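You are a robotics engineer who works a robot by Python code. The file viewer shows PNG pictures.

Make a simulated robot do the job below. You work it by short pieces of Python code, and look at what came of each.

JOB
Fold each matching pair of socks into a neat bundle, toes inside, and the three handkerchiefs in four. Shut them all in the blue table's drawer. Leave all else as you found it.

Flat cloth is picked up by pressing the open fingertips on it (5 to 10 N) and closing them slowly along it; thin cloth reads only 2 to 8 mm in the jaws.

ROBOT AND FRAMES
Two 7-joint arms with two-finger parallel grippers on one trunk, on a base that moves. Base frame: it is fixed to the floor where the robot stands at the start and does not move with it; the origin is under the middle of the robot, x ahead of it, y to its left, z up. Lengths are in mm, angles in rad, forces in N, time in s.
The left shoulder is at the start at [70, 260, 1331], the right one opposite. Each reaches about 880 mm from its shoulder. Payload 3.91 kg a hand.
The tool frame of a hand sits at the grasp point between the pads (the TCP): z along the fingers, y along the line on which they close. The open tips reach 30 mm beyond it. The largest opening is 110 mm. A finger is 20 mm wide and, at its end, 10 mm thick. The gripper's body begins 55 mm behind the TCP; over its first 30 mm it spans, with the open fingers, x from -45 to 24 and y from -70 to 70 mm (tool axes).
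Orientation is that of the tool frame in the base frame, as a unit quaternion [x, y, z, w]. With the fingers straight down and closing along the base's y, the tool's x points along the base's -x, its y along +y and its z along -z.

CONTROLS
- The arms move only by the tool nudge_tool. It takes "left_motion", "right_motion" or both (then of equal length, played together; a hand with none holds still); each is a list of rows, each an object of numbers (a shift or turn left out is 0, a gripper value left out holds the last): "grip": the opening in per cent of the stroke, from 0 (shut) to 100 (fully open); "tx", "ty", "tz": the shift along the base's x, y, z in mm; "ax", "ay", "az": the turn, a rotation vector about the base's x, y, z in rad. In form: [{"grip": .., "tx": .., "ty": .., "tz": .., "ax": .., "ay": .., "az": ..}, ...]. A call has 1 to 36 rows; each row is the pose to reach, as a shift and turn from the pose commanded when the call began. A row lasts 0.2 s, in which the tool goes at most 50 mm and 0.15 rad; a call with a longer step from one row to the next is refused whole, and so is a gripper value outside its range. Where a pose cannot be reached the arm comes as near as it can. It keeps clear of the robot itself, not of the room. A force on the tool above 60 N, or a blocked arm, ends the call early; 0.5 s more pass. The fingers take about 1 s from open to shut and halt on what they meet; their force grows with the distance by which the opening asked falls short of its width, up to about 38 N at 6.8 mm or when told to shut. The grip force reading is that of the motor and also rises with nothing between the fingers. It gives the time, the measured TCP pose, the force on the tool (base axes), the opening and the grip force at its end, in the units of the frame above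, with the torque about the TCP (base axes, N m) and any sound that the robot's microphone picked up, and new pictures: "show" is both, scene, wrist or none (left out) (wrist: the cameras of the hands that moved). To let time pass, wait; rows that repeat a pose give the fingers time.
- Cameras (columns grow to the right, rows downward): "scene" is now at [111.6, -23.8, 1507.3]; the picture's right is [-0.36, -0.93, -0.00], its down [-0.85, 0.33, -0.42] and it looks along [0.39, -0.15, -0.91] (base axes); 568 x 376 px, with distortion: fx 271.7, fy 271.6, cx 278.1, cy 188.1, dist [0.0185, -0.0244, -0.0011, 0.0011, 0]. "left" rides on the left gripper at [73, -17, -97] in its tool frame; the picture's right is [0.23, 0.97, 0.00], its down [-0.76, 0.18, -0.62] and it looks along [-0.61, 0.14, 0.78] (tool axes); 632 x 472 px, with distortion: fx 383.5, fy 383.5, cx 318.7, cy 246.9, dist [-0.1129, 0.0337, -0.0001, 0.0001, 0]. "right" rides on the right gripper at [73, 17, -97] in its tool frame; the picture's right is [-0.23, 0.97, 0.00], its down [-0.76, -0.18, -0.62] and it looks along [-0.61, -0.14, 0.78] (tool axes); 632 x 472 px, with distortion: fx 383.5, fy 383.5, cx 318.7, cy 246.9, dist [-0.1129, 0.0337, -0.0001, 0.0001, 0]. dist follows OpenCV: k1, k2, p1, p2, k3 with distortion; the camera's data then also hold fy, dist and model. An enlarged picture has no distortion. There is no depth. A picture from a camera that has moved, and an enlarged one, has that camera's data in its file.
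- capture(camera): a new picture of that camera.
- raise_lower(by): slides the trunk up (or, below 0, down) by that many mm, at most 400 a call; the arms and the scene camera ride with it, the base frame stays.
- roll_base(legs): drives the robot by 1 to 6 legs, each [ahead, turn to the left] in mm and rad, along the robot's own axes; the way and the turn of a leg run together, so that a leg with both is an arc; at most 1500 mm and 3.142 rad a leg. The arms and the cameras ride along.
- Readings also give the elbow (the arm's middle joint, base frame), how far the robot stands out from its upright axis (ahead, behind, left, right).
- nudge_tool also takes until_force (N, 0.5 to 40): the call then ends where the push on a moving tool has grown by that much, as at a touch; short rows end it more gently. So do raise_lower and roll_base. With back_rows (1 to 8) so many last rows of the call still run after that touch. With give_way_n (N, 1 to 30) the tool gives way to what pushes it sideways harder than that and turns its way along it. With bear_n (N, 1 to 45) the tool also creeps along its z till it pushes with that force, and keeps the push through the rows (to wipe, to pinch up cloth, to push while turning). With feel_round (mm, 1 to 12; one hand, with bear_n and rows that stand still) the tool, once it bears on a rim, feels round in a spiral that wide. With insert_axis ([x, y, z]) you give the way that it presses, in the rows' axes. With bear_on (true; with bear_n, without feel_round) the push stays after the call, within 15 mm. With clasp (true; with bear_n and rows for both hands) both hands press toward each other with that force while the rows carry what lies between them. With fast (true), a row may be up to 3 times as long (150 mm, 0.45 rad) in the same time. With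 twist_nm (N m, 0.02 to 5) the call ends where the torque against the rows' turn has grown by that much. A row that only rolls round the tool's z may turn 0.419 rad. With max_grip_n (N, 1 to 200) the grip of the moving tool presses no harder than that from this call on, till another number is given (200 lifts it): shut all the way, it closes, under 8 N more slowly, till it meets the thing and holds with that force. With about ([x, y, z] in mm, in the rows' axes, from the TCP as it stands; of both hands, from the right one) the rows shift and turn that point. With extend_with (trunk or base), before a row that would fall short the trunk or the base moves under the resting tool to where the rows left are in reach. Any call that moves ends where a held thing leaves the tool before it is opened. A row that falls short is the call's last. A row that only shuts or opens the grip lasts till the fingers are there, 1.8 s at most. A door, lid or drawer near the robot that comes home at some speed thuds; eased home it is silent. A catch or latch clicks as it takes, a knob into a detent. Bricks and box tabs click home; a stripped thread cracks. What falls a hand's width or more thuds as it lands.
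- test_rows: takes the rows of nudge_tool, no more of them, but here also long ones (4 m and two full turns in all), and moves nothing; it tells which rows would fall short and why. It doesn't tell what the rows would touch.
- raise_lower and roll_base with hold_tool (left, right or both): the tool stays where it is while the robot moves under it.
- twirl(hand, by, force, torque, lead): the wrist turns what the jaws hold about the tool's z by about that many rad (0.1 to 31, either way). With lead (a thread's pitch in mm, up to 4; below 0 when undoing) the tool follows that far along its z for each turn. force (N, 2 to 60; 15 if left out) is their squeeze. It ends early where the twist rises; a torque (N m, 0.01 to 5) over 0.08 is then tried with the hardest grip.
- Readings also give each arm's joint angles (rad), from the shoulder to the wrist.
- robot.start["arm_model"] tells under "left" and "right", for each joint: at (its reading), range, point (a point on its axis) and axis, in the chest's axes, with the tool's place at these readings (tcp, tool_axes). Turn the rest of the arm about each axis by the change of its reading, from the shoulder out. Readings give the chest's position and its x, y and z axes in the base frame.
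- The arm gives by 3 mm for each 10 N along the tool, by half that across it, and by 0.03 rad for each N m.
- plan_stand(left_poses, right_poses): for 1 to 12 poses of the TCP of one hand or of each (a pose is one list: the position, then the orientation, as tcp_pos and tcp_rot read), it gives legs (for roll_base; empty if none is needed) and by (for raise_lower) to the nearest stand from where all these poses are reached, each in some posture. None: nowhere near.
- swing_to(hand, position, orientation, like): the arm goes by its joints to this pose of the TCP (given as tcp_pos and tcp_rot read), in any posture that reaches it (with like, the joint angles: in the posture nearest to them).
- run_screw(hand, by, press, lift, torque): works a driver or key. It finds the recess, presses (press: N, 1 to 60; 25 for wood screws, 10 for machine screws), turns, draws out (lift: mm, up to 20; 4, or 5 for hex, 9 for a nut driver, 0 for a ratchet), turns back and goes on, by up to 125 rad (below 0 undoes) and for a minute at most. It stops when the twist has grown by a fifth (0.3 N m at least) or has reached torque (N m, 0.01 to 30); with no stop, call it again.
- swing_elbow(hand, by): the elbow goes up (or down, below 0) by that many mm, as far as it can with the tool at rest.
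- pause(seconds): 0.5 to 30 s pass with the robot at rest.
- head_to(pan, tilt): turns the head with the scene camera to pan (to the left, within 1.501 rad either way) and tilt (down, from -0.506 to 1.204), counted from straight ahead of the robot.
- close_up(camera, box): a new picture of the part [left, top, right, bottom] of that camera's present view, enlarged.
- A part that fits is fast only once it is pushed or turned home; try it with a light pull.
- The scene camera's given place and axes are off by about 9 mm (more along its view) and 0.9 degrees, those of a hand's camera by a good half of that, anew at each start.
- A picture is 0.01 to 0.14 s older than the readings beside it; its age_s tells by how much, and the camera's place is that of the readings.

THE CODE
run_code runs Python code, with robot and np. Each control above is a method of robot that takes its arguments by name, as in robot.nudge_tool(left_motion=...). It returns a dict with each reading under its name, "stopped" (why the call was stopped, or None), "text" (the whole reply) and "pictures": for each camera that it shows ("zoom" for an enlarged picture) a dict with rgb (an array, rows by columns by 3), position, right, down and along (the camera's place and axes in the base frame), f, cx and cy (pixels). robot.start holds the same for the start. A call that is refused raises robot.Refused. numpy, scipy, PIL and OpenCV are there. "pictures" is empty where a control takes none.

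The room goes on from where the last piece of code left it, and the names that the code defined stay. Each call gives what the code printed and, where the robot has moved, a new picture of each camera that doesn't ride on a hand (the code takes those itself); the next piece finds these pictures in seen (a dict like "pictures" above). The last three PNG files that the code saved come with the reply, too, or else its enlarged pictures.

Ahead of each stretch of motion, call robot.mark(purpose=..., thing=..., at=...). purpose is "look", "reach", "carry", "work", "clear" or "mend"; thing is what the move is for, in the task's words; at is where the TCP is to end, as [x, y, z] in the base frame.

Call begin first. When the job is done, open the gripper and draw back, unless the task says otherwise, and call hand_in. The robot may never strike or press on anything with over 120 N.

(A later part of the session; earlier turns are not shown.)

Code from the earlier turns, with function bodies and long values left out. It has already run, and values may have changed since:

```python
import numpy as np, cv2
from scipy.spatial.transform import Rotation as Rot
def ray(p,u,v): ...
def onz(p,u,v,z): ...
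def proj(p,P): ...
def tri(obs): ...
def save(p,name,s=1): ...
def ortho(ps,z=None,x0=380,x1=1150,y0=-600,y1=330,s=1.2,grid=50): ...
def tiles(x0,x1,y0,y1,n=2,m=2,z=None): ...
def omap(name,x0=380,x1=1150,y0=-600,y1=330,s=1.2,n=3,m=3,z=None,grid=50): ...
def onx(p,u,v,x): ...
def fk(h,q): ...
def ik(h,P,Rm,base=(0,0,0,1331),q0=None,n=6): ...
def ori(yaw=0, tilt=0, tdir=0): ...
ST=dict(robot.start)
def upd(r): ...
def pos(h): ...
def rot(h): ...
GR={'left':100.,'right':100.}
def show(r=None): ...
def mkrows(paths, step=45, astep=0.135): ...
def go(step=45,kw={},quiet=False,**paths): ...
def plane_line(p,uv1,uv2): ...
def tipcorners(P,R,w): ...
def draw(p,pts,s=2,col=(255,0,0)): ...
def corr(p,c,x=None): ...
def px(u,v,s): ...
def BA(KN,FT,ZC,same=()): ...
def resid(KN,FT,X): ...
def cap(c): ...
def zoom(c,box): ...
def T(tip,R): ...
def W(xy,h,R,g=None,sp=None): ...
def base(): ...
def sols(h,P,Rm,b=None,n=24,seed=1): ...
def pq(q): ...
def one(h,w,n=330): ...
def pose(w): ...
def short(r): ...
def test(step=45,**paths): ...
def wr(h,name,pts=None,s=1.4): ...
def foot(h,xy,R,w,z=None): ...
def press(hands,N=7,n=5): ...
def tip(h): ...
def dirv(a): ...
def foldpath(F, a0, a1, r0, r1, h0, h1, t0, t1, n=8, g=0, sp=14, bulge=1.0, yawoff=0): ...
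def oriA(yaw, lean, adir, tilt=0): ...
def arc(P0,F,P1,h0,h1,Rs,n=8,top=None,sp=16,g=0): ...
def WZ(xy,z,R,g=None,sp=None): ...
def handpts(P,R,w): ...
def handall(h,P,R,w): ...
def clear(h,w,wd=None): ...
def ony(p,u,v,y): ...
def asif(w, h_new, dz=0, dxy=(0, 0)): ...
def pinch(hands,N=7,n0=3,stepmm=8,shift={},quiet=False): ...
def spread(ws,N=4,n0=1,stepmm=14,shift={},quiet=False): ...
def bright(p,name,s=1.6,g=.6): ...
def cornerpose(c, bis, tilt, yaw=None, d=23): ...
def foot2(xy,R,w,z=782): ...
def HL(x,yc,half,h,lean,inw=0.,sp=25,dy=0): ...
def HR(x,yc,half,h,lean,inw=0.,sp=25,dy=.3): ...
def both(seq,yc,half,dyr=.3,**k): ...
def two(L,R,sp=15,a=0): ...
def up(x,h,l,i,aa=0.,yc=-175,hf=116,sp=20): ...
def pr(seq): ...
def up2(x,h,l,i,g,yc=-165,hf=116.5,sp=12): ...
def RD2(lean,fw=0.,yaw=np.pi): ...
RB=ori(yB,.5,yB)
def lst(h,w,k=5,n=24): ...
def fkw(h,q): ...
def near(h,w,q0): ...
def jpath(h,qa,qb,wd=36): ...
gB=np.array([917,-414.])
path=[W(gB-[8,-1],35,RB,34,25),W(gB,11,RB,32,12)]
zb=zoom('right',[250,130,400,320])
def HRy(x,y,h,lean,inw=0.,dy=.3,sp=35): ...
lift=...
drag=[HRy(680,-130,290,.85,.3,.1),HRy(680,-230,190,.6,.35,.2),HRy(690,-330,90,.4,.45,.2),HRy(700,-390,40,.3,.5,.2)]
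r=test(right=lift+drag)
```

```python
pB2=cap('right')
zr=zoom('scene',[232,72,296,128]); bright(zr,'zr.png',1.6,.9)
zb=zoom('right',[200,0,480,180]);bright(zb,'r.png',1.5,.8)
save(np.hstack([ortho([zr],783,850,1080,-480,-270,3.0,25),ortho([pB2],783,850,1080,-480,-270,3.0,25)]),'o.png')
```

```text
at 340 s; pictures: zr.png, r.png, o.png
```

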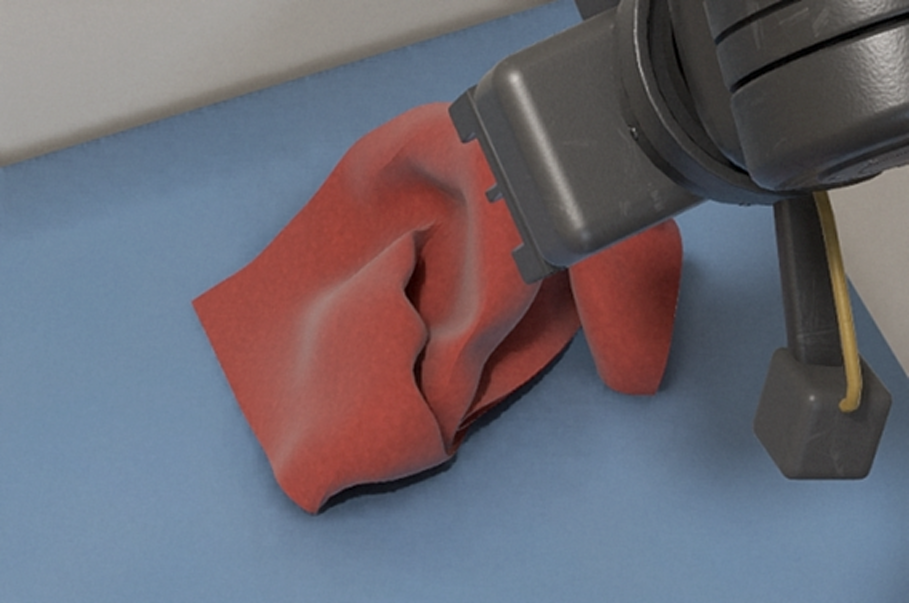

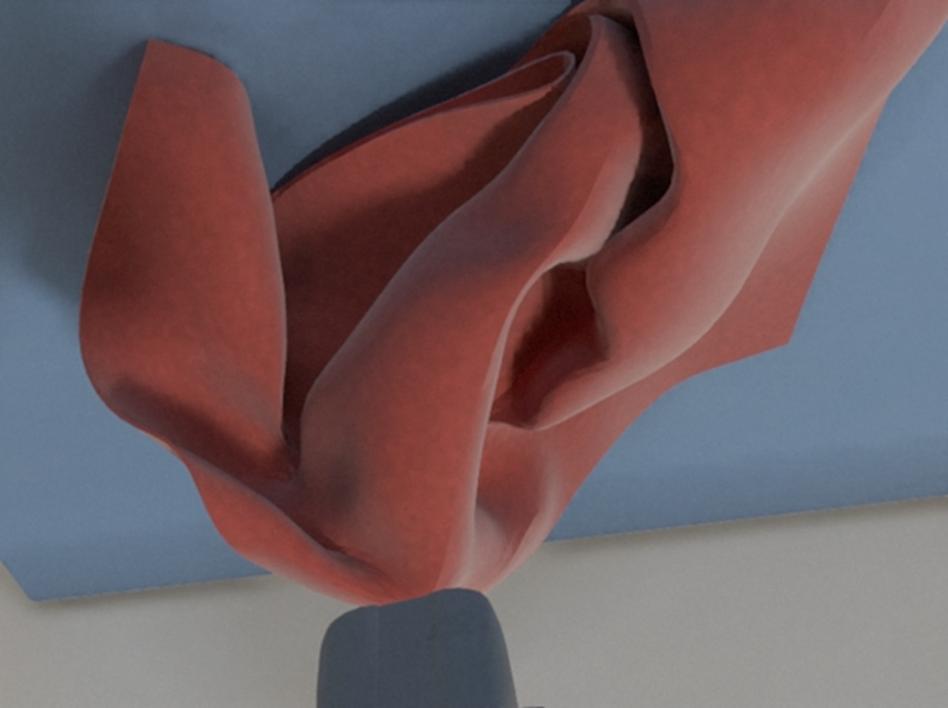

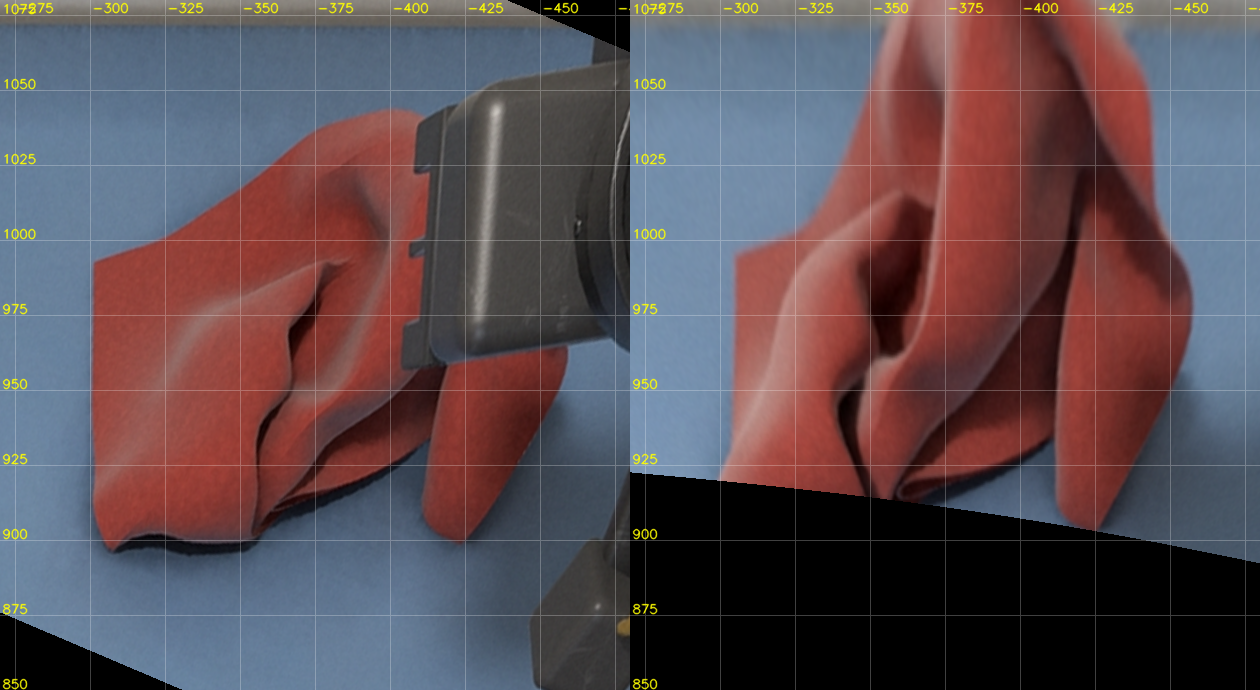

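```python
gB=np.array([927,-426.]);RB=ori(-.22,.5,-.22)
path=[W(gB-[22,-6],70,RB,40,30),W(gB-[6,-1],32,RB,41,20),W(gB,12,RB,41,12)]
r=test(right=path)
if 'every row' in r['text']:
    robot.mark(purpose='mend',thing='red handkerchief (corner slipped; grip again)',at=[float(a) for a in path[-1][0]])
    go(right=path,quiet=True)
    wr('right','r0.png')
```

```text
8 rows: every row is in reach
at 342 s; pictures: scene, r0.png
```

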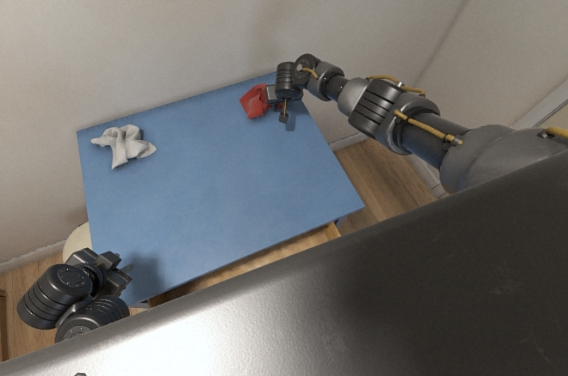

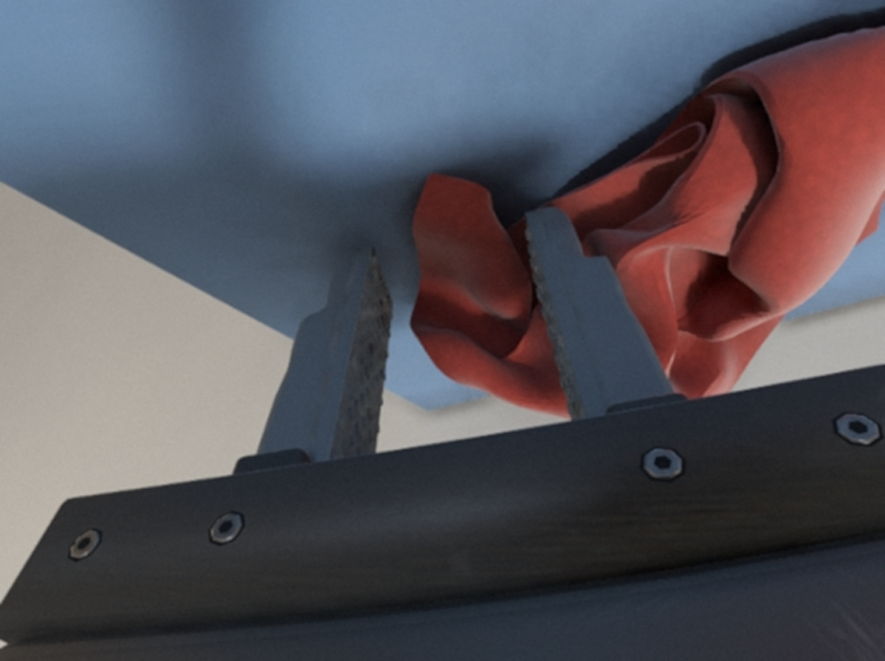

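```python
zb=zoom('right',[240,90,460,300]);bright(zb,'r.png',1.5,.7);print(tip('right'),ST['right_ft_force'])
```

```text
[ 926.51 -426.    789.1 ] [0.3, -0.8, 0.3]
at 342 s; pictures: r.png
```

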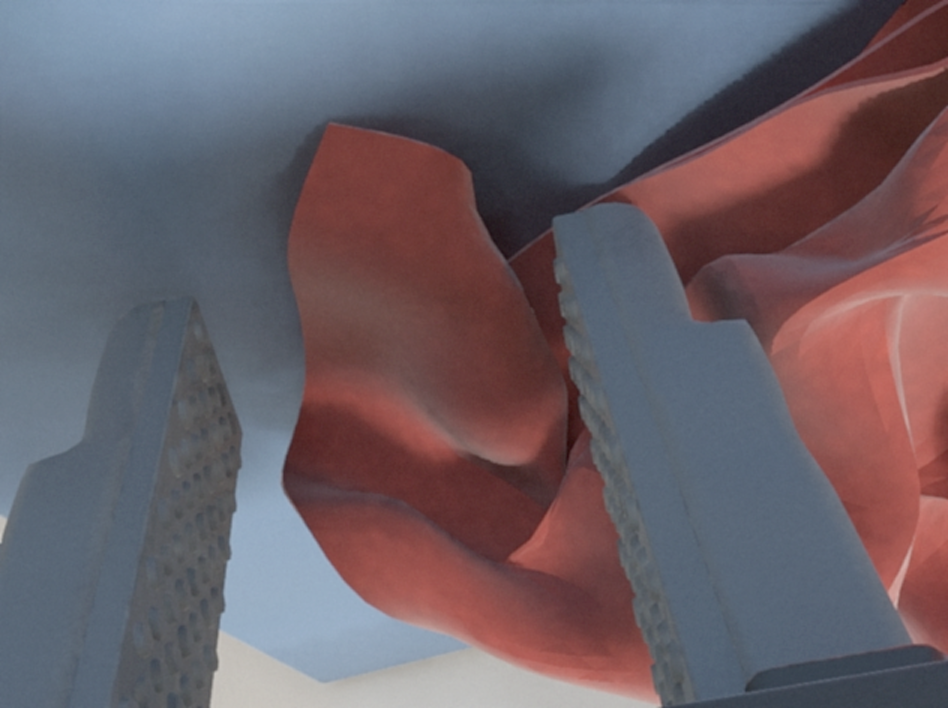

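```python
print(onz(zb,*px(330,124,1.5),785),onz(zb,*px(555,232,1.5),785))
def pinch2(hands,N=7,n0=3,stepmm=7,pre={},nz=3,quiet=False):
    n=max(1,int(max(np.ceil((GR[h]*1.1-12)/stepmm) for h in hands)));rows={}
    for h in hands:
        g0=GR[h];gs=list(np.linspace(g0,12/1.1,n+1)[1:])+[0]*nz;sh=np.array(pre.get(h,(0,0)),float)
        rows[h+'_motion']=[{'grip':float(a),'tx':float(sh[0]),'ty':float(sh[1])} for a in [g0]*n0+gs]
        GR[h]=0
    r=upd(robot.nudge_tool(**rows,bear_n=N))
    if not quiet or r['stopped']: show(r)
    for h in hands: print(h,'tip',tip(h),'w',ST[h+'_grip_width'],'gf',ST[h+'_gripper_force'])
    return r
r=pinch2(['right'],N=6,pre={'right':(-8,2)})
print(r['text'][:300])
zb=zoom('right',[240,90,460,300]);bright(zb,'r.png',1.5,.7)
```

```text
[ 895.29 -418.52  785.  ] [ 923.19 -404.78  785.  ]
left [548.7 137.7 889.6] z [0.39, -0.08, -0.92] y [0.79, 0.53, 0.29] F [-0.4 -0.4  0.3] w 30.3 gf 0.1 q [-0.16, 0.49, -0.65, 2.36, 1.31, -1.61, -1.48]
right [ 907.5 -421.6  811.5] z [0.47, -0.1, -0.88] y [0.22, 0.98, 0.0] F [-1.  -0.6  4.9] w 2.0 gf 37.6 q [0.87, 0.24, -0.9, 0.67, -0.53, -0.72, 1.33]
base [202.8, -124.4, -0.052] chest [201.5, -127.9, 1330.9] t 347.5
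right tip [ 921.6  -424.67  785.2 ] w 2.0 gf 37.6
t: 347.5
left_tcp_pos: [548.7, 137.7, 889.6]
left_tcp_rot: [0.479, 0.854, 0.06, 0.194]
left_ft_force: [-0.4, -0.4, 0.3]
left_mean force: [-0.33, -0.33, 0.26]
left_ft_torque: [0.08, -0.03, 0.04]
left_grip_width: 30.3
left_gripper_force: 0.1
left_joint angles: [-0.161, 0.49, -0.649, 2.358, 1.312, -1.6
at 347 s; pictures: scene, r.png
```

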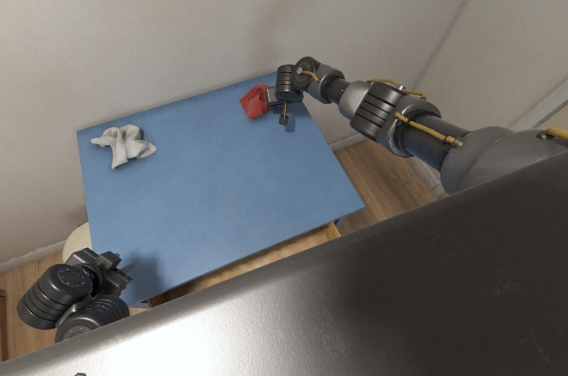

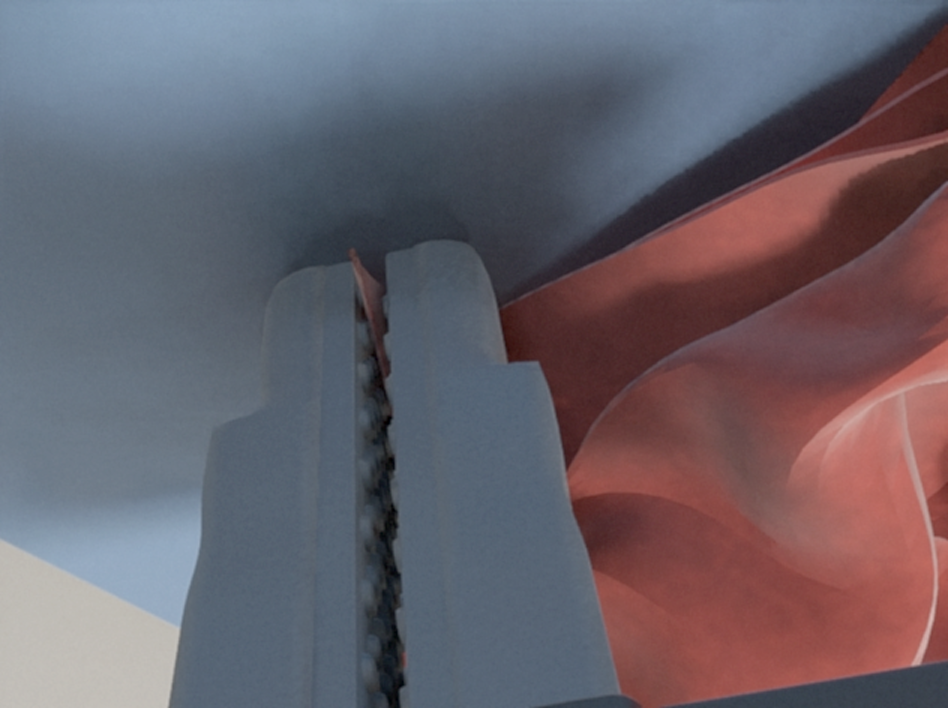

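```python
lift=[W([905,-412],90,ori(0,.6,0),0,20),W([850,-360],220,oriA(.5,.4,0,.4),0,32),HRy(770,-250,335,.9,.3,-.3),HRy(700,-100,350,.95,.3,0)]
r=test(right=lift)
if 'every row' in r['text']:
    robot.mark(purpose='work',thing='red handkerchief (lift by a corner to let it unfold)',at=[float(a) for a in lift[-1][0]])
    go(right=lift)
    wr('right','r.png');wr('left','l.png')
    s=cap('scene');bright(s,'s.png',2,.9)
```

```text
22 rows: every row is in reach
left [548.9 137.5 889.6] z [0.39, -0.08, -0.92] y [0.79, 0.53, 0.29] F [-0.6 -0.2  0.2] w 30.3 gf 0.0 q [-0.16, 0.49, -0.65, 2.36, 1.31, -1.61, -1.48]
right [ 677.  -107.7 1141.7] z [0.78, 0.3, -0.55] y [-0.58, -0.0, -0.81] F [ 0.4 -0.5 -0.1] w 2.0 gf 37.9 q [1.99, -0.24, -2.05, 2.21, -1.36, -0.87, 2.39]
base [202.8, -124.4, -0.052] chest [201.7, -128.1, 1330.8] t 353.1
at 356 s; pictures: scene, r.png, l.png, s.png
```

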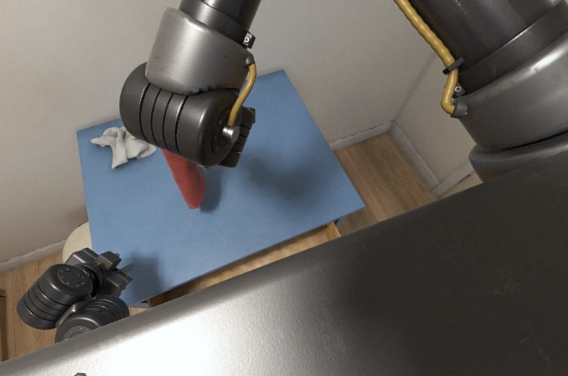

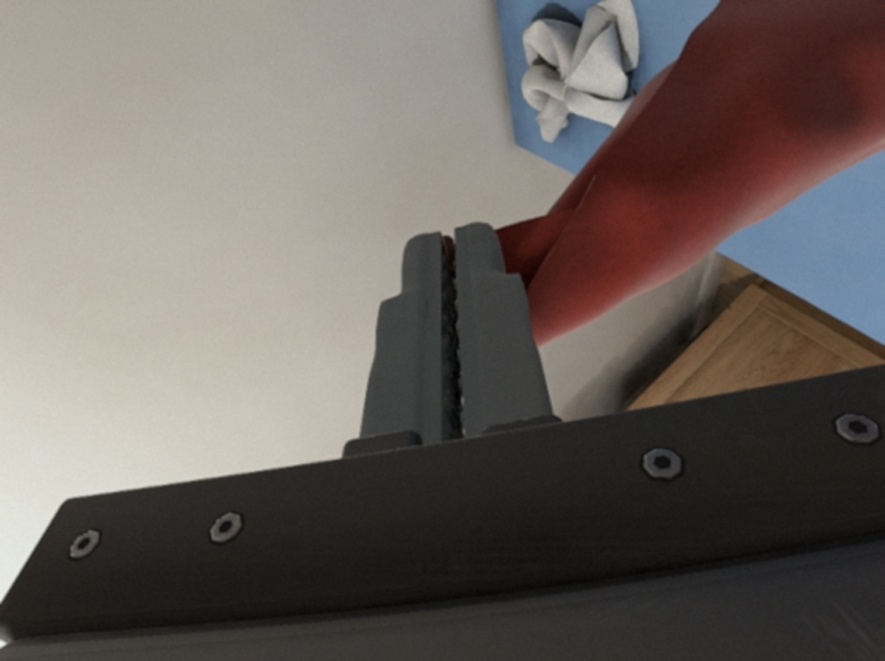

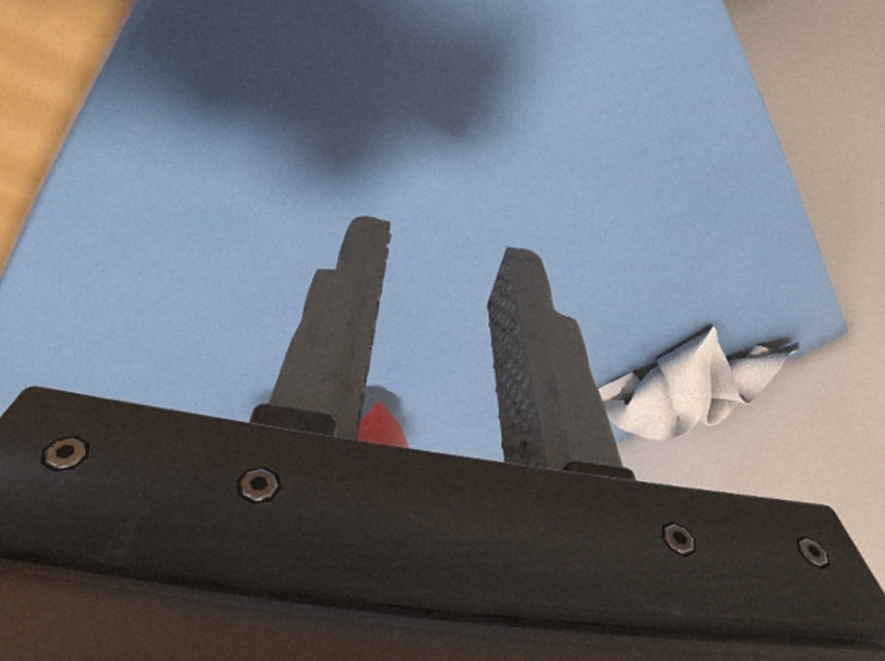

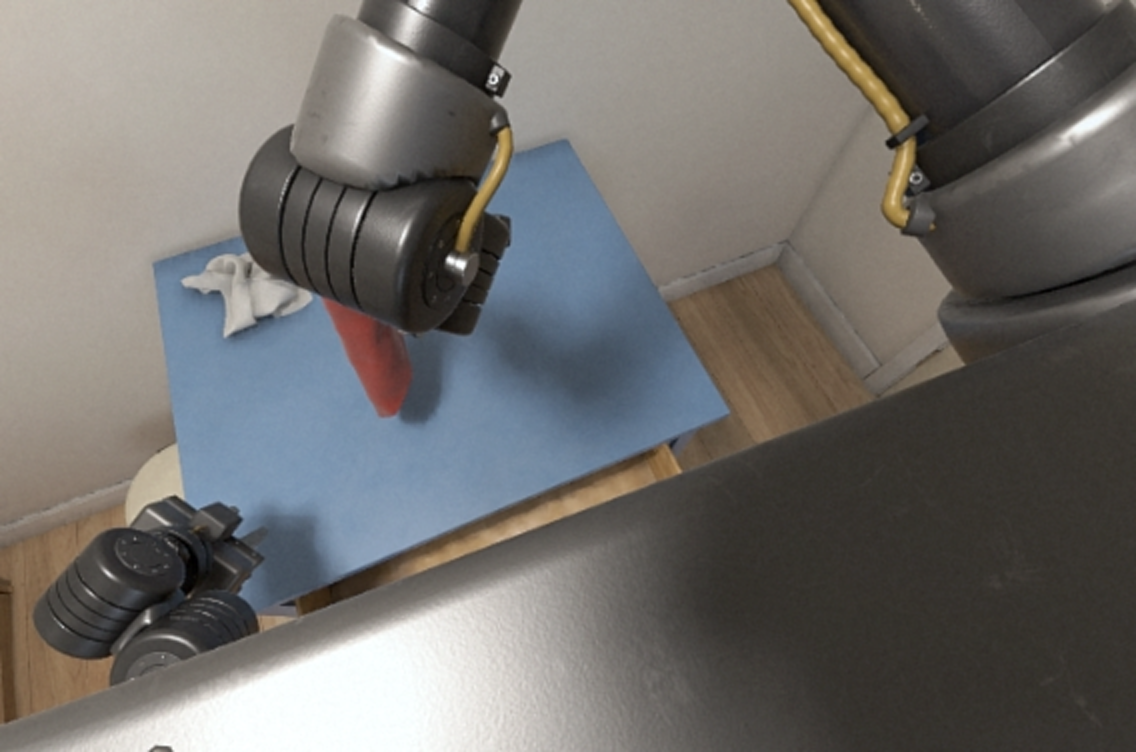

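```python
z1=zoom('scene',[150,140,230,220]);bright(z1,'z.png',1.6,.9)
z2=zoom('left',[220,250,340,340]);bright(z2,'l.png',1.0,.9)
pl=cap('left');s=cap('scene')
print(tri([(pl,*px(381,401,1.4)),(s,*px(397,416,2))]),tri([(pl,*px(381,401,1.4)),(s,*px(380,416,2))]))
```

```text
(array([681.5 , -43.72, 782.38]), [22.2, 22.2]) (array([676.94, -27.97, 793.88]), [13.3, 13.3])
at 356 s; pictures: z.png, l.png
```

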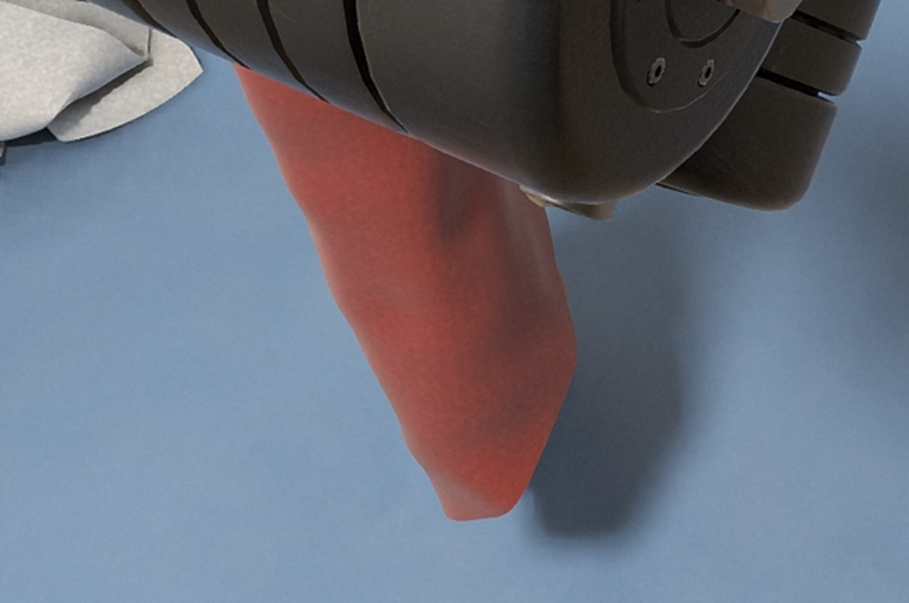

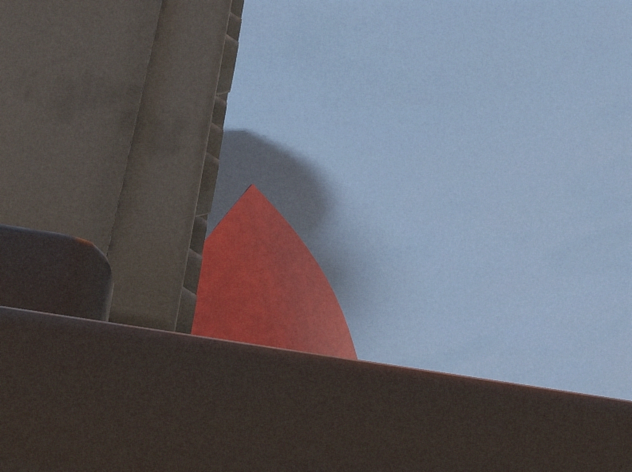

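```python
for xy in [(700,-120),(730,-150),(730,-190),(680,-190)]:
    for yw in (-1.57,-1.95):
        for tl in (0,.3):
            print(xy,yw,tl,one('left',W(xy,8,ori(yw,tl,yw)),150))
drag=[HRy(715,-50,335,.95,.4,0),HRy(700,-85,290,.85,.4,0),HRy(660,-190,185,.6,.4,-.1),HRy(625,-290,85,.35,.45,-.2),HRy(605,-350,35,.2,.5,-.25)]
r=test(right=drag)
```

```text
(700, -120) -1.57 0 left hand would fall short: row 1 (row 1: the arm would meet the robot's body; short by 18.0 mm and 0.035 rad; the last pose is in reach with the trun
(700, -120) -1.57 0.3 left hand would fall short: row 1 (row 1: the arm would meet the robot's body; short by 70.0 mm and 0.14 rad; another posture of the arm reaches the l
(700, -120) -1.95 0 left hand would fall short: row 1 (row 1: the arm would meet the robot's body; short by 18.0 mm and 0.052 rad; another posture of the arm reaches the 
(700, -120) -1.95 0.3 left hand would fall short: row 1 (row 1: the arm would meet the robot's body; short by 65.0 mm and 0.209 rad; another posture of the arm reaches the 
(730, -150) -1.57 0 left hand would fall short: row 1 (row 1: the arm would meet the robot's body; short by 54.0 mm and 0.105 rad; another posture of the arm reaches the 
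(730, -150) -1.57 0.3 left hand would fall short: row 1 (row 1: the arm would meet the robot's body; short by 103.0 mm and 0.209 rad; another posture of the arm reaches the
(730, -150) -1.95 0 left hand would fall short: row 1 (row 1: the arm would meet the robot's body; short by 56.0 mm and 0.157 rad; another posture of the arm reaches the 
(730, -150) -1.95 0.3 left hand would fall short: row 1 (row 1: the arm would meet the robot's body; short by 106.0 mm and 0.314 rad; another posture of the arm reaches the
(730, -190) -1.57 0 left hand would fall short: row 1 (row 1: the arm would meet the robot's body; short by 83.0 mm and 0.157 rad; the last pose is in reach with the trun
(730, -190) -1.57 0.3 left hand would fall short: row 1 (row 1: the arm would meet the robot's body; short by 129.0 mm and 0.227 rad; another posture of the arm reaches the
(730, -190) -1.95 0 left hand would fall short: row 1 (row 1: the arm would meet the robot's body; short by 86.0 mm and 0.227 rad; another posture of the arm reaches the 
(730, -190) -1.95 0.3 left hand would fall short: row 1 (row 1: the arm would meet the robot's body; short by 129.0 mm and 0.332 rad; another posture of the arm reaches the
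(680, -190) -1.57 0 left hand would fall short: row 1 (row 1: the arm would meet the robot's body; short by 58.0 mm and 0.105 rad; another posture of the arm reaches the 
(680, -190) -1.57 0.3 left hand would fall short: row 1 (row 1: the arm would meet the robot's body; short by 99.0 mm and 0.175 rad; another posture of the arm reaches the 
(680, -190) -1.95 0 left hand would fall short: row 1 (row 1: the arm would meet the robot's body; short by 59.0 mm and 0.157 rad; the last pose is in reach with the trun
(680, -190) -1.95 0.3 left hand would fall short: row 1 (row 1: the arm would meet the robot's body; short by 100.0 mm and 0.279 rad; another posture of the arm reaches the
17 rows: every row is in reach
at 356 s; pictures: scene
```

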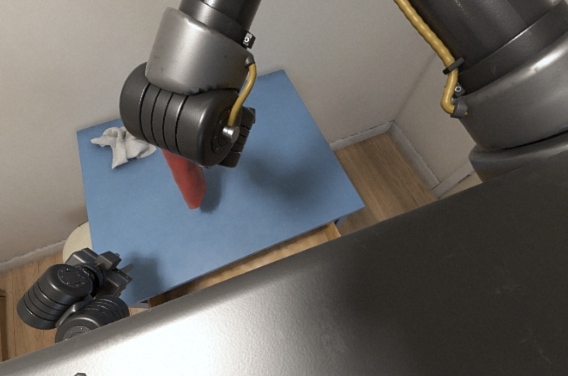

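```python
def twoT(wl,wr_,n=200):
    d={}
    for h,w in (('left',wl),('right',wr_)):
        v=Rot.from_matrix(w[1]@rot(h).T).as_rotvec();s=w[0]-pos(h)
        d[h]=dict(tx=s[0],ty=s[1],tz=s[2],ax=v[0],ay=v[1],az=v[2])
    z0=dict(tx=0,ty=0,tz=0,ax=0,ay=0,az=0)
    r=robot.test_rows(left_motion=[z0,d['left']],right_motion=[d['right'],d['right']])
    return r['text'].replace('with extend_with the robot looks for a place from which the rows are in reach','').replace(' (1 is at the shoulder)','').split('\nat ')[0][:n]
for xy in [(700,-80),(700,-120),(730,-150),(730,-190),(680,-190)]:
    for yw in (-1.57,-1.95):
        for tl in (0,.3):
            print(xy,yw,tl,twoT(W(xy,8,ori(yw,tl,yw)),drag[-1],130))
```

```text
(700, -80) -1.57 0 every row is in reach
(700, -80) -1.57 0.3 left hand would fall short: row 2 (row 2: the arm would meet the robot's body; short by 45.0 mm and 0.105 rad; another posture of 
(700, -80) -1.95 0 every row is in reach
(700, -80) -1.95 0.3 left hand would fall short: row 2 (row 2: the arm would meet the robot's body; short by 39.0 mm and 0.14 rad; another posture of t
(700, -120) -1.57 0 left hand would fall short: row 2 (row 2: the arm would meet the robot's body; short by 18.0 mm and 0.035 rad; the last pose is in
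(700, -120) -1.57 0.3 left hand would fall short: row 2 (row 2: the arm would meet the robot's body; short by 70.0 mm and 0.14 rad; another posture of t
(700, -120) -1.95 0 left hand would fall short: row 2 (row 2: the arm would meet the robot's body; short by 18.0 mm and 0.052 rad; another posture of 
(700, -120) -1.95 0.3 left hand would fall short: row 2 (row 2: the arm would meet the robot's body; short by 65.0 mm and 0.209 rad; another posture of 
(730, -150) -1.57 0 left hand would fall short: row 2 (row 2: the arm would meet the robot's body; short by 54.0 mm and 0.105 rad; another posture of 
(730, -150) -1.57 0.3 left hand would fall short: row 2 (row 2: the arm would meet the robot's body; short by 103.0 mm and 0.209 rad; another posture of
(730, -150) -1.95 0 left hand would fall short: row 2 (row 2: the arm would meet the robot's body; short by 56.0 mm and 0.157 rad; another posture of 
(730, -150) -1.95 0.3 left hand would fall short: row 2 (row 2: the arm would meet the robot's body; short by 106.0 mm and 0.314 rad; another posture of
(730, -190) -1.57 0 left hand would fall short: row 2 (row 2: the arm would meet the robot's body; short by 83.0 mm and 0.157 rad; the last pose is in
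(730, -190) -1.57 0.3 left hand would fall short: row 2 (row 2: the arm would meet the robot's body; short by 129.0 mm and 0.227 rad; another posture of
(730, -190) -1.95 0 left hand would fall short: row 2 (row 2: the arm would meet the robot's body; short by 86.0 mm and 0.227 rad; another posture of 
(730, -190) -1.95 0.3 left hand would fall short: row 2 (row 2: the arm would meet the robot's body; short by 129.0 mm and 0.332 rad; another posture of
(680, -190) -1.57 0 left hand would fall short: row 2 (row 2: the arm would meet the robot's body; short by 58.0 mm and 0.105 rad; another posture of 
(680, -190) -1.57 0.3 left hand would fall short: row 2 (row 2: the arm would meet the robot's body; short by 99.0 mm and 0.175 rad; another posture of 
(680, -190) -1.95 0 left hand would fall short: row 2 (row 2: the arm would meet the robot's body; short by 59.0 mm and 0.157 rad; the last pose is in
(680, -190) -1.95 0.3 left hand would fall short: row 2 (row 2: the arm would meet the robot's body; short by 100.0 mm and 0.279 rad; another posture of
at 356 s; pictures: scene
```

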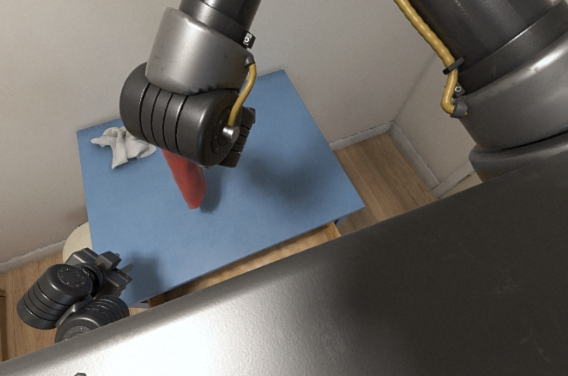

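```python
drag=[HRy(735,10,340,1.0,.55,-.1),HRy(725,5,305,.92,.55,-.1),HRy(700,-50,255,.8,.5,-.1),HRy(660,-145,170,.6,.45,-.15),HRy(622,-240,80,.35,.45,-.2),HRy(603,-295,32,.2,.5,-.25)]
r=test(right=drag)
for w in drag: print(np.round(w[0]),w[1][:,2])
```

```text
19 rows: every row is in reach
[ 713.   -6. 1130.] [ 0.75  0.52 -0.42]
[ 704.  -11. 1096.] [ 0.71  0.52 -0.47]
[ 680.  -64. 1049.] [ 0.66  0.48 -0.58]
[ 643. -158.  968.] [ 0.56  0.43 -0.71]
[ 610. -253.  881.] [ 0.39  0.43 -0.82]
[ 594. -309.  834.] [ 0.29  0.46 -0.84]
at 356 s; pictures: scene
```

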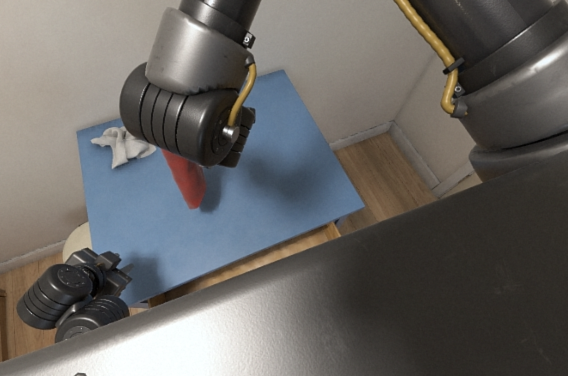

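```python
robot.mark(purpose='work',thing='red handkerchief (draw it out on the table)',at=[float(a) for a in drag[-1][0]])
go(right=drag)
z1=zoom('scene',[140,140,290,260]);bright(z1,'z.png',1.6,.9)
save(ortho([z1],783,540,860,-360,120,2.2,50),'o.png')
wr('right','r.png')
```

```text
left [548.8 137.7 889.5] z [0.39, -0.08, -0.92] y [0.79, 0.53, 0.29] F [-0.4 -0.2  0.3] w 30.3 gf 0.0 q [-0.16, 0.49, -0.65, 2.36, 1.31, -1.61, -1.48]
right [ 595.  -310.3  834. ] z [0.29, 0.46, -0.84] y [-0.95, 0.25, -0.2] F [ 0.5 -0.5 -0.1] w 2.0 gf 38.0 q [1.15, 0.73, -2.16, 1.96, -0.14, -0.51, 0.88]
base [202.8, -124.4, -0.052] chest [201.6, -127.8, 1330.8] t 361.1
at 361 s; pictures: scene, z.png, o.png, r.png
```

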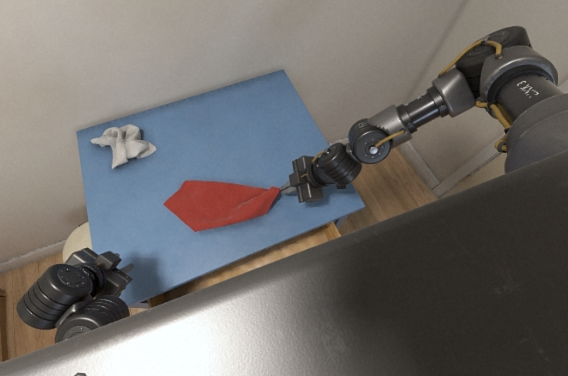

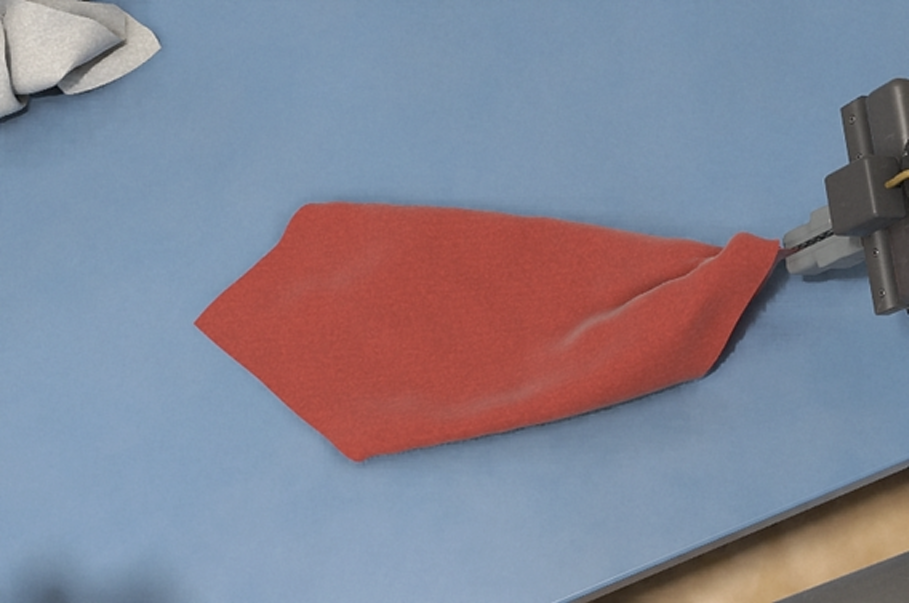

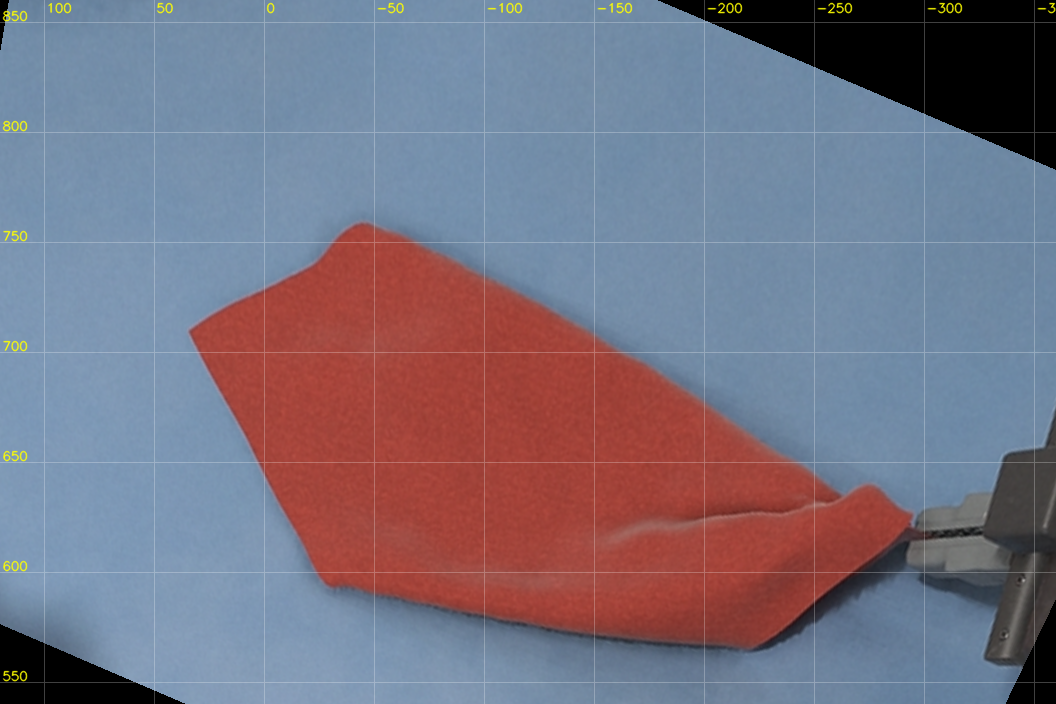

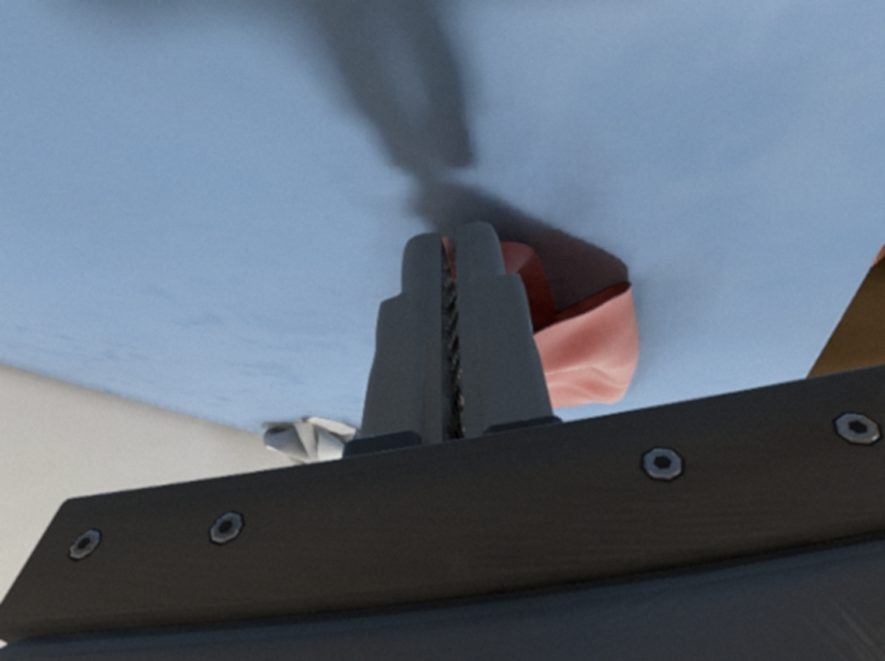

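```python
Ered=onz(z1,*px(194,323,1.6),782);Fn=onz(z1,*px(352,460,1.6),782);print(Ered,Fn)
ed=(Fn-Ered)[:2];ed/=np.linalg.norm(ed);nin=np.array([-ed[1],ed[0]]);print(ed,nin)
gP=Ered[:2]+ed*86+nin*10;yP=float(np.arctan2(nin[1],nin[0]));print(gP,yP)
RP=ori(yP,0,0)
app=[W(gP+[-25,45],62,ori(yP,.1,0),42,35),W(gP+[-2,3],30,RP,42,25)]
r=test(left=app+[W(gP,8,RP,42,12)])
if 'every row' in r['text']:
    robot.mark(purpose='reach',thing='red handkerchief (edge)',at=[float(a) for a in W(gP,5,RP)[0]])
    go(left=app,quiet=True)
    pl=wr('left','l.png',foot2(gP,RP,42))
```

```text
[709.96  34.17 782.  ] [595.95 -26.67 782.  ]
[-0.88 -0.47] [ 0.47 -0.88]
[638.79 -15.14] -1.0806467625801885
9 rows: every row is in reach
at 363 s; pictures: scene, l.png
```

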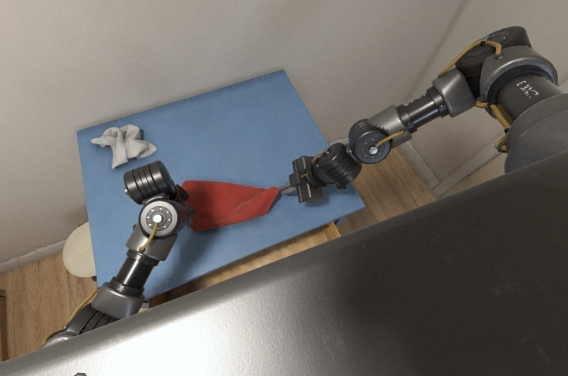

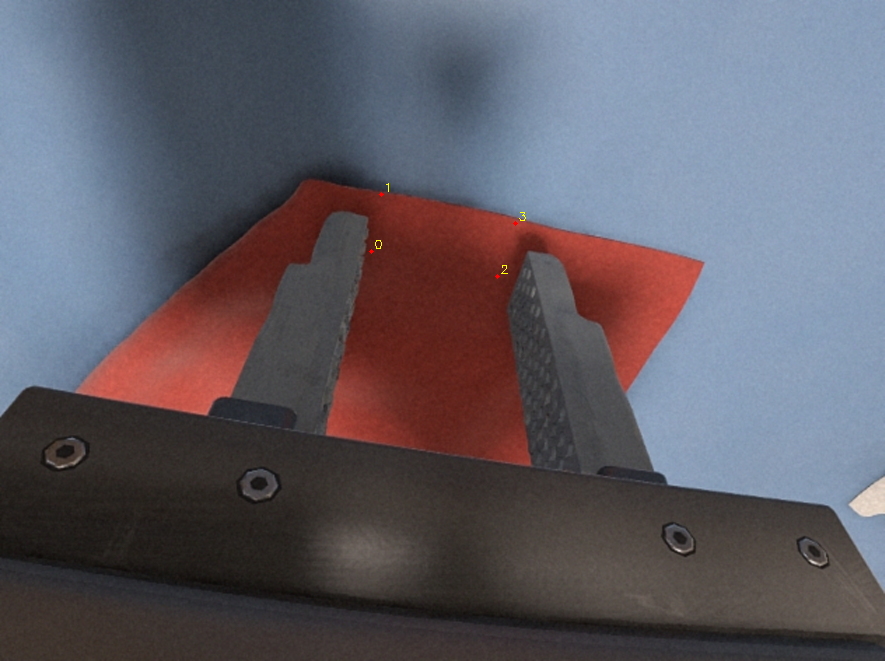

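```python
gP=gP+nin*1.5-ed*2
go(left=[W(gP,9,RP,42,12)],quiet=True)
pinch2(['left'],N=8)
wr('left','l.png')
def LW(x,y,h,lean,inw=0.,dy=0.,sp=25,g=0): return W([x,y],h,oriA(-np.pi/2+dy,lean,0,inw),g,sp)
def RW(x,y,h,lean,inw=0.,dy=.3,sp=25,g=0): return W([x,y],h,oriA(np.pi/2+dy,lean,0,inw),g,sp)
Lp=[LW(655,-10,70,.15,.1,.35),LW(730,0,175,.5,.15,.15),LW(815,5,232,.85,.15,0)]
Rp=[RW(630,-286,85,.3,.45,-.15),RW(715,-280,180,.55,.35,0),RW(800,-280,232,.85,.25,.1)]
Ll=[LW(805,5,195,.75,.15,0),LW(760,2,125,.5,.15,0),LW(705,0,55,.3,.1,0),LW(672,0,22,.15,.05,0)]
Rl=[RW(780,-278,195,.75,.25,.1),RW(705,-275,130,.5,.3,.1),RW(600,-262,60,.25,.35,0),RW(515,-240,25,.1,.4,-.1)]
for a,b in zip(Lp+Ll,Rp+Rl): print(round(float(np.linalg.norm(a[0]+30*a[1][:,2]-b[0]-30*b[1][:,2]))),end=' ')
r=test(left=Lp+Ll,right=Rp+Rl)
```

```text
left [642.4 -15.3 811.2] z [0.0, 0.0, -1.0] y [0.88, 0.47, 0.01] F [0.  0.5 7.7] w 2.4 gf 6.9 q [0.23, 0.08, -0.69, 1.63, 0.82, -1.84, -1.17]
right [ 594.2 -310.5  834.2] z [0.29, 0.46, -0.84] y [-0.95, 0.25, -0.2] F [ 0.9 -0.5  0.1] w 2.0 gf 37.7 q [1.14, 0.73, -2.16, 1.96, -0.14, -0.51, 0.88]
base [202.8, -124.4, -0.052] chest [201.0, -128.1, 1331.2] t 377.2
left tip [642.54 -15.18 781.2 ] w 2.4 gf 6.9
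278 280 285 284 282 282 287 27 rows: every row is in reach
at 377 s; pictures: scene, l.png
```

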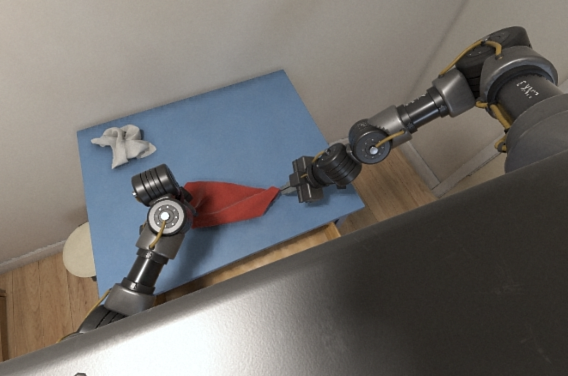

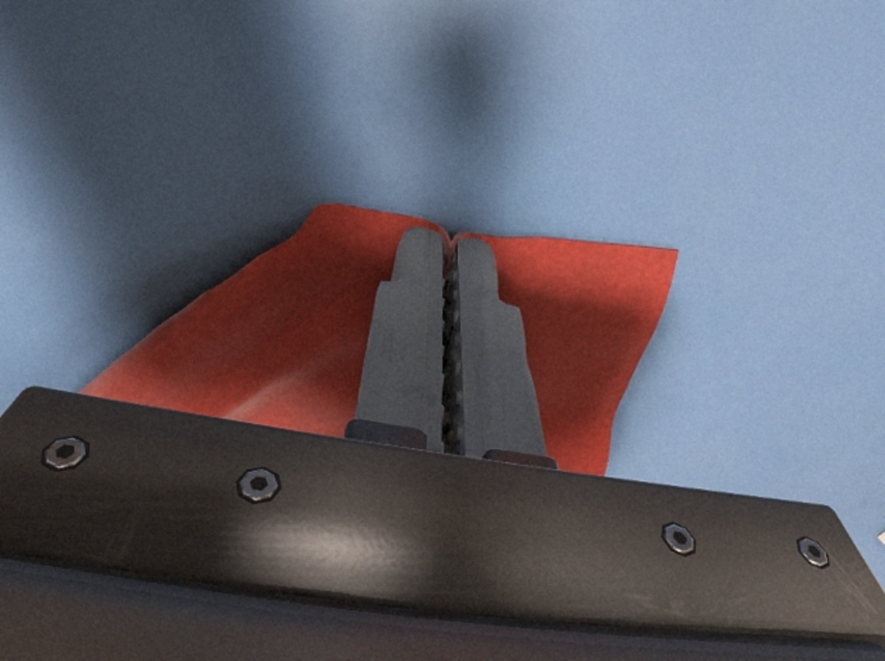

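```python
r=upd(robot.pause(seconds=.5));show(r)
```

```text
left [642.4 -15.3 811.2] z [0.0, 0.0, -1.0] y [0.88, 0.47, 0.01] F [0.3 0.3 7.5] w 2.4 gf 6.5 q [0.23, 0.08, -0.69, 1.63, 0.82, -1.84, -1.17]
right [ 594.2 -310.5  834.2] z [0.29, 0.46, -0.84] y [-0.95, 0.25, -0.2] F [ 1.  -0.4  0.2] w 2.0 gf 38.0 q [1.14, 0.73, -2.16, 1.96, -0.14, -0.51, 0.88]
base [202.8, -124.4, -0.052] chest [201.0, -128.1, 1331.2] t 377.7
at 378 s; pictures: scene
```

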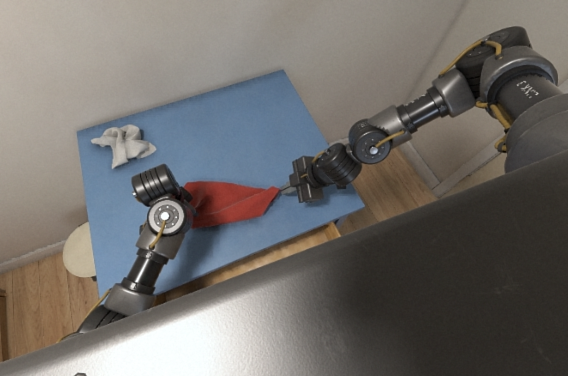

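```python
robot.mark(purpose='work',thing='red handkerchief (lift with both hands to unfold)',at=[float(a) for a in Lp[-1][0]])
L0=[W(tip('left')[:2],10,rot('left'),0,3)];R0=[(pos('right'),rot('right'),0)]
go(left=L0+Lp,right=R0+Rp,kw=dict(max_grip_n=200))
z1=zoom('scene',[110,90,300,240]);bright(z1,'z.png',1.8,.9)
wr('left','l.png');wr('right','r.png')
```

```text
left [ 791.9   10.5 1024.6] z [0.74, -0.15, -0.66] y [0.66, 0.0, 0.75] F [-0.7 -0.4  0.5] w 2.4 gf 6.3 q [0.29, 0.02, -0.4, 2.02, 0.64, -1.43, -1.82]
right [ 779.1 -287.  1028.7] z [0.71, 0.25, -0.66] y [-0.66, -0.1, -0.75] F [ 0.9 -0.3  0. ] w 2.0 gf 38.1 q [1.61, 0.54, -2.11, 1.99, -0.45, -0.83, 0.81]
base [202.8, -124.4, -0.052] chest [201.5, -127.2, 1330.1] t 381.2
at 384 s; pictures: scene, z.png, l.png, r.png
```

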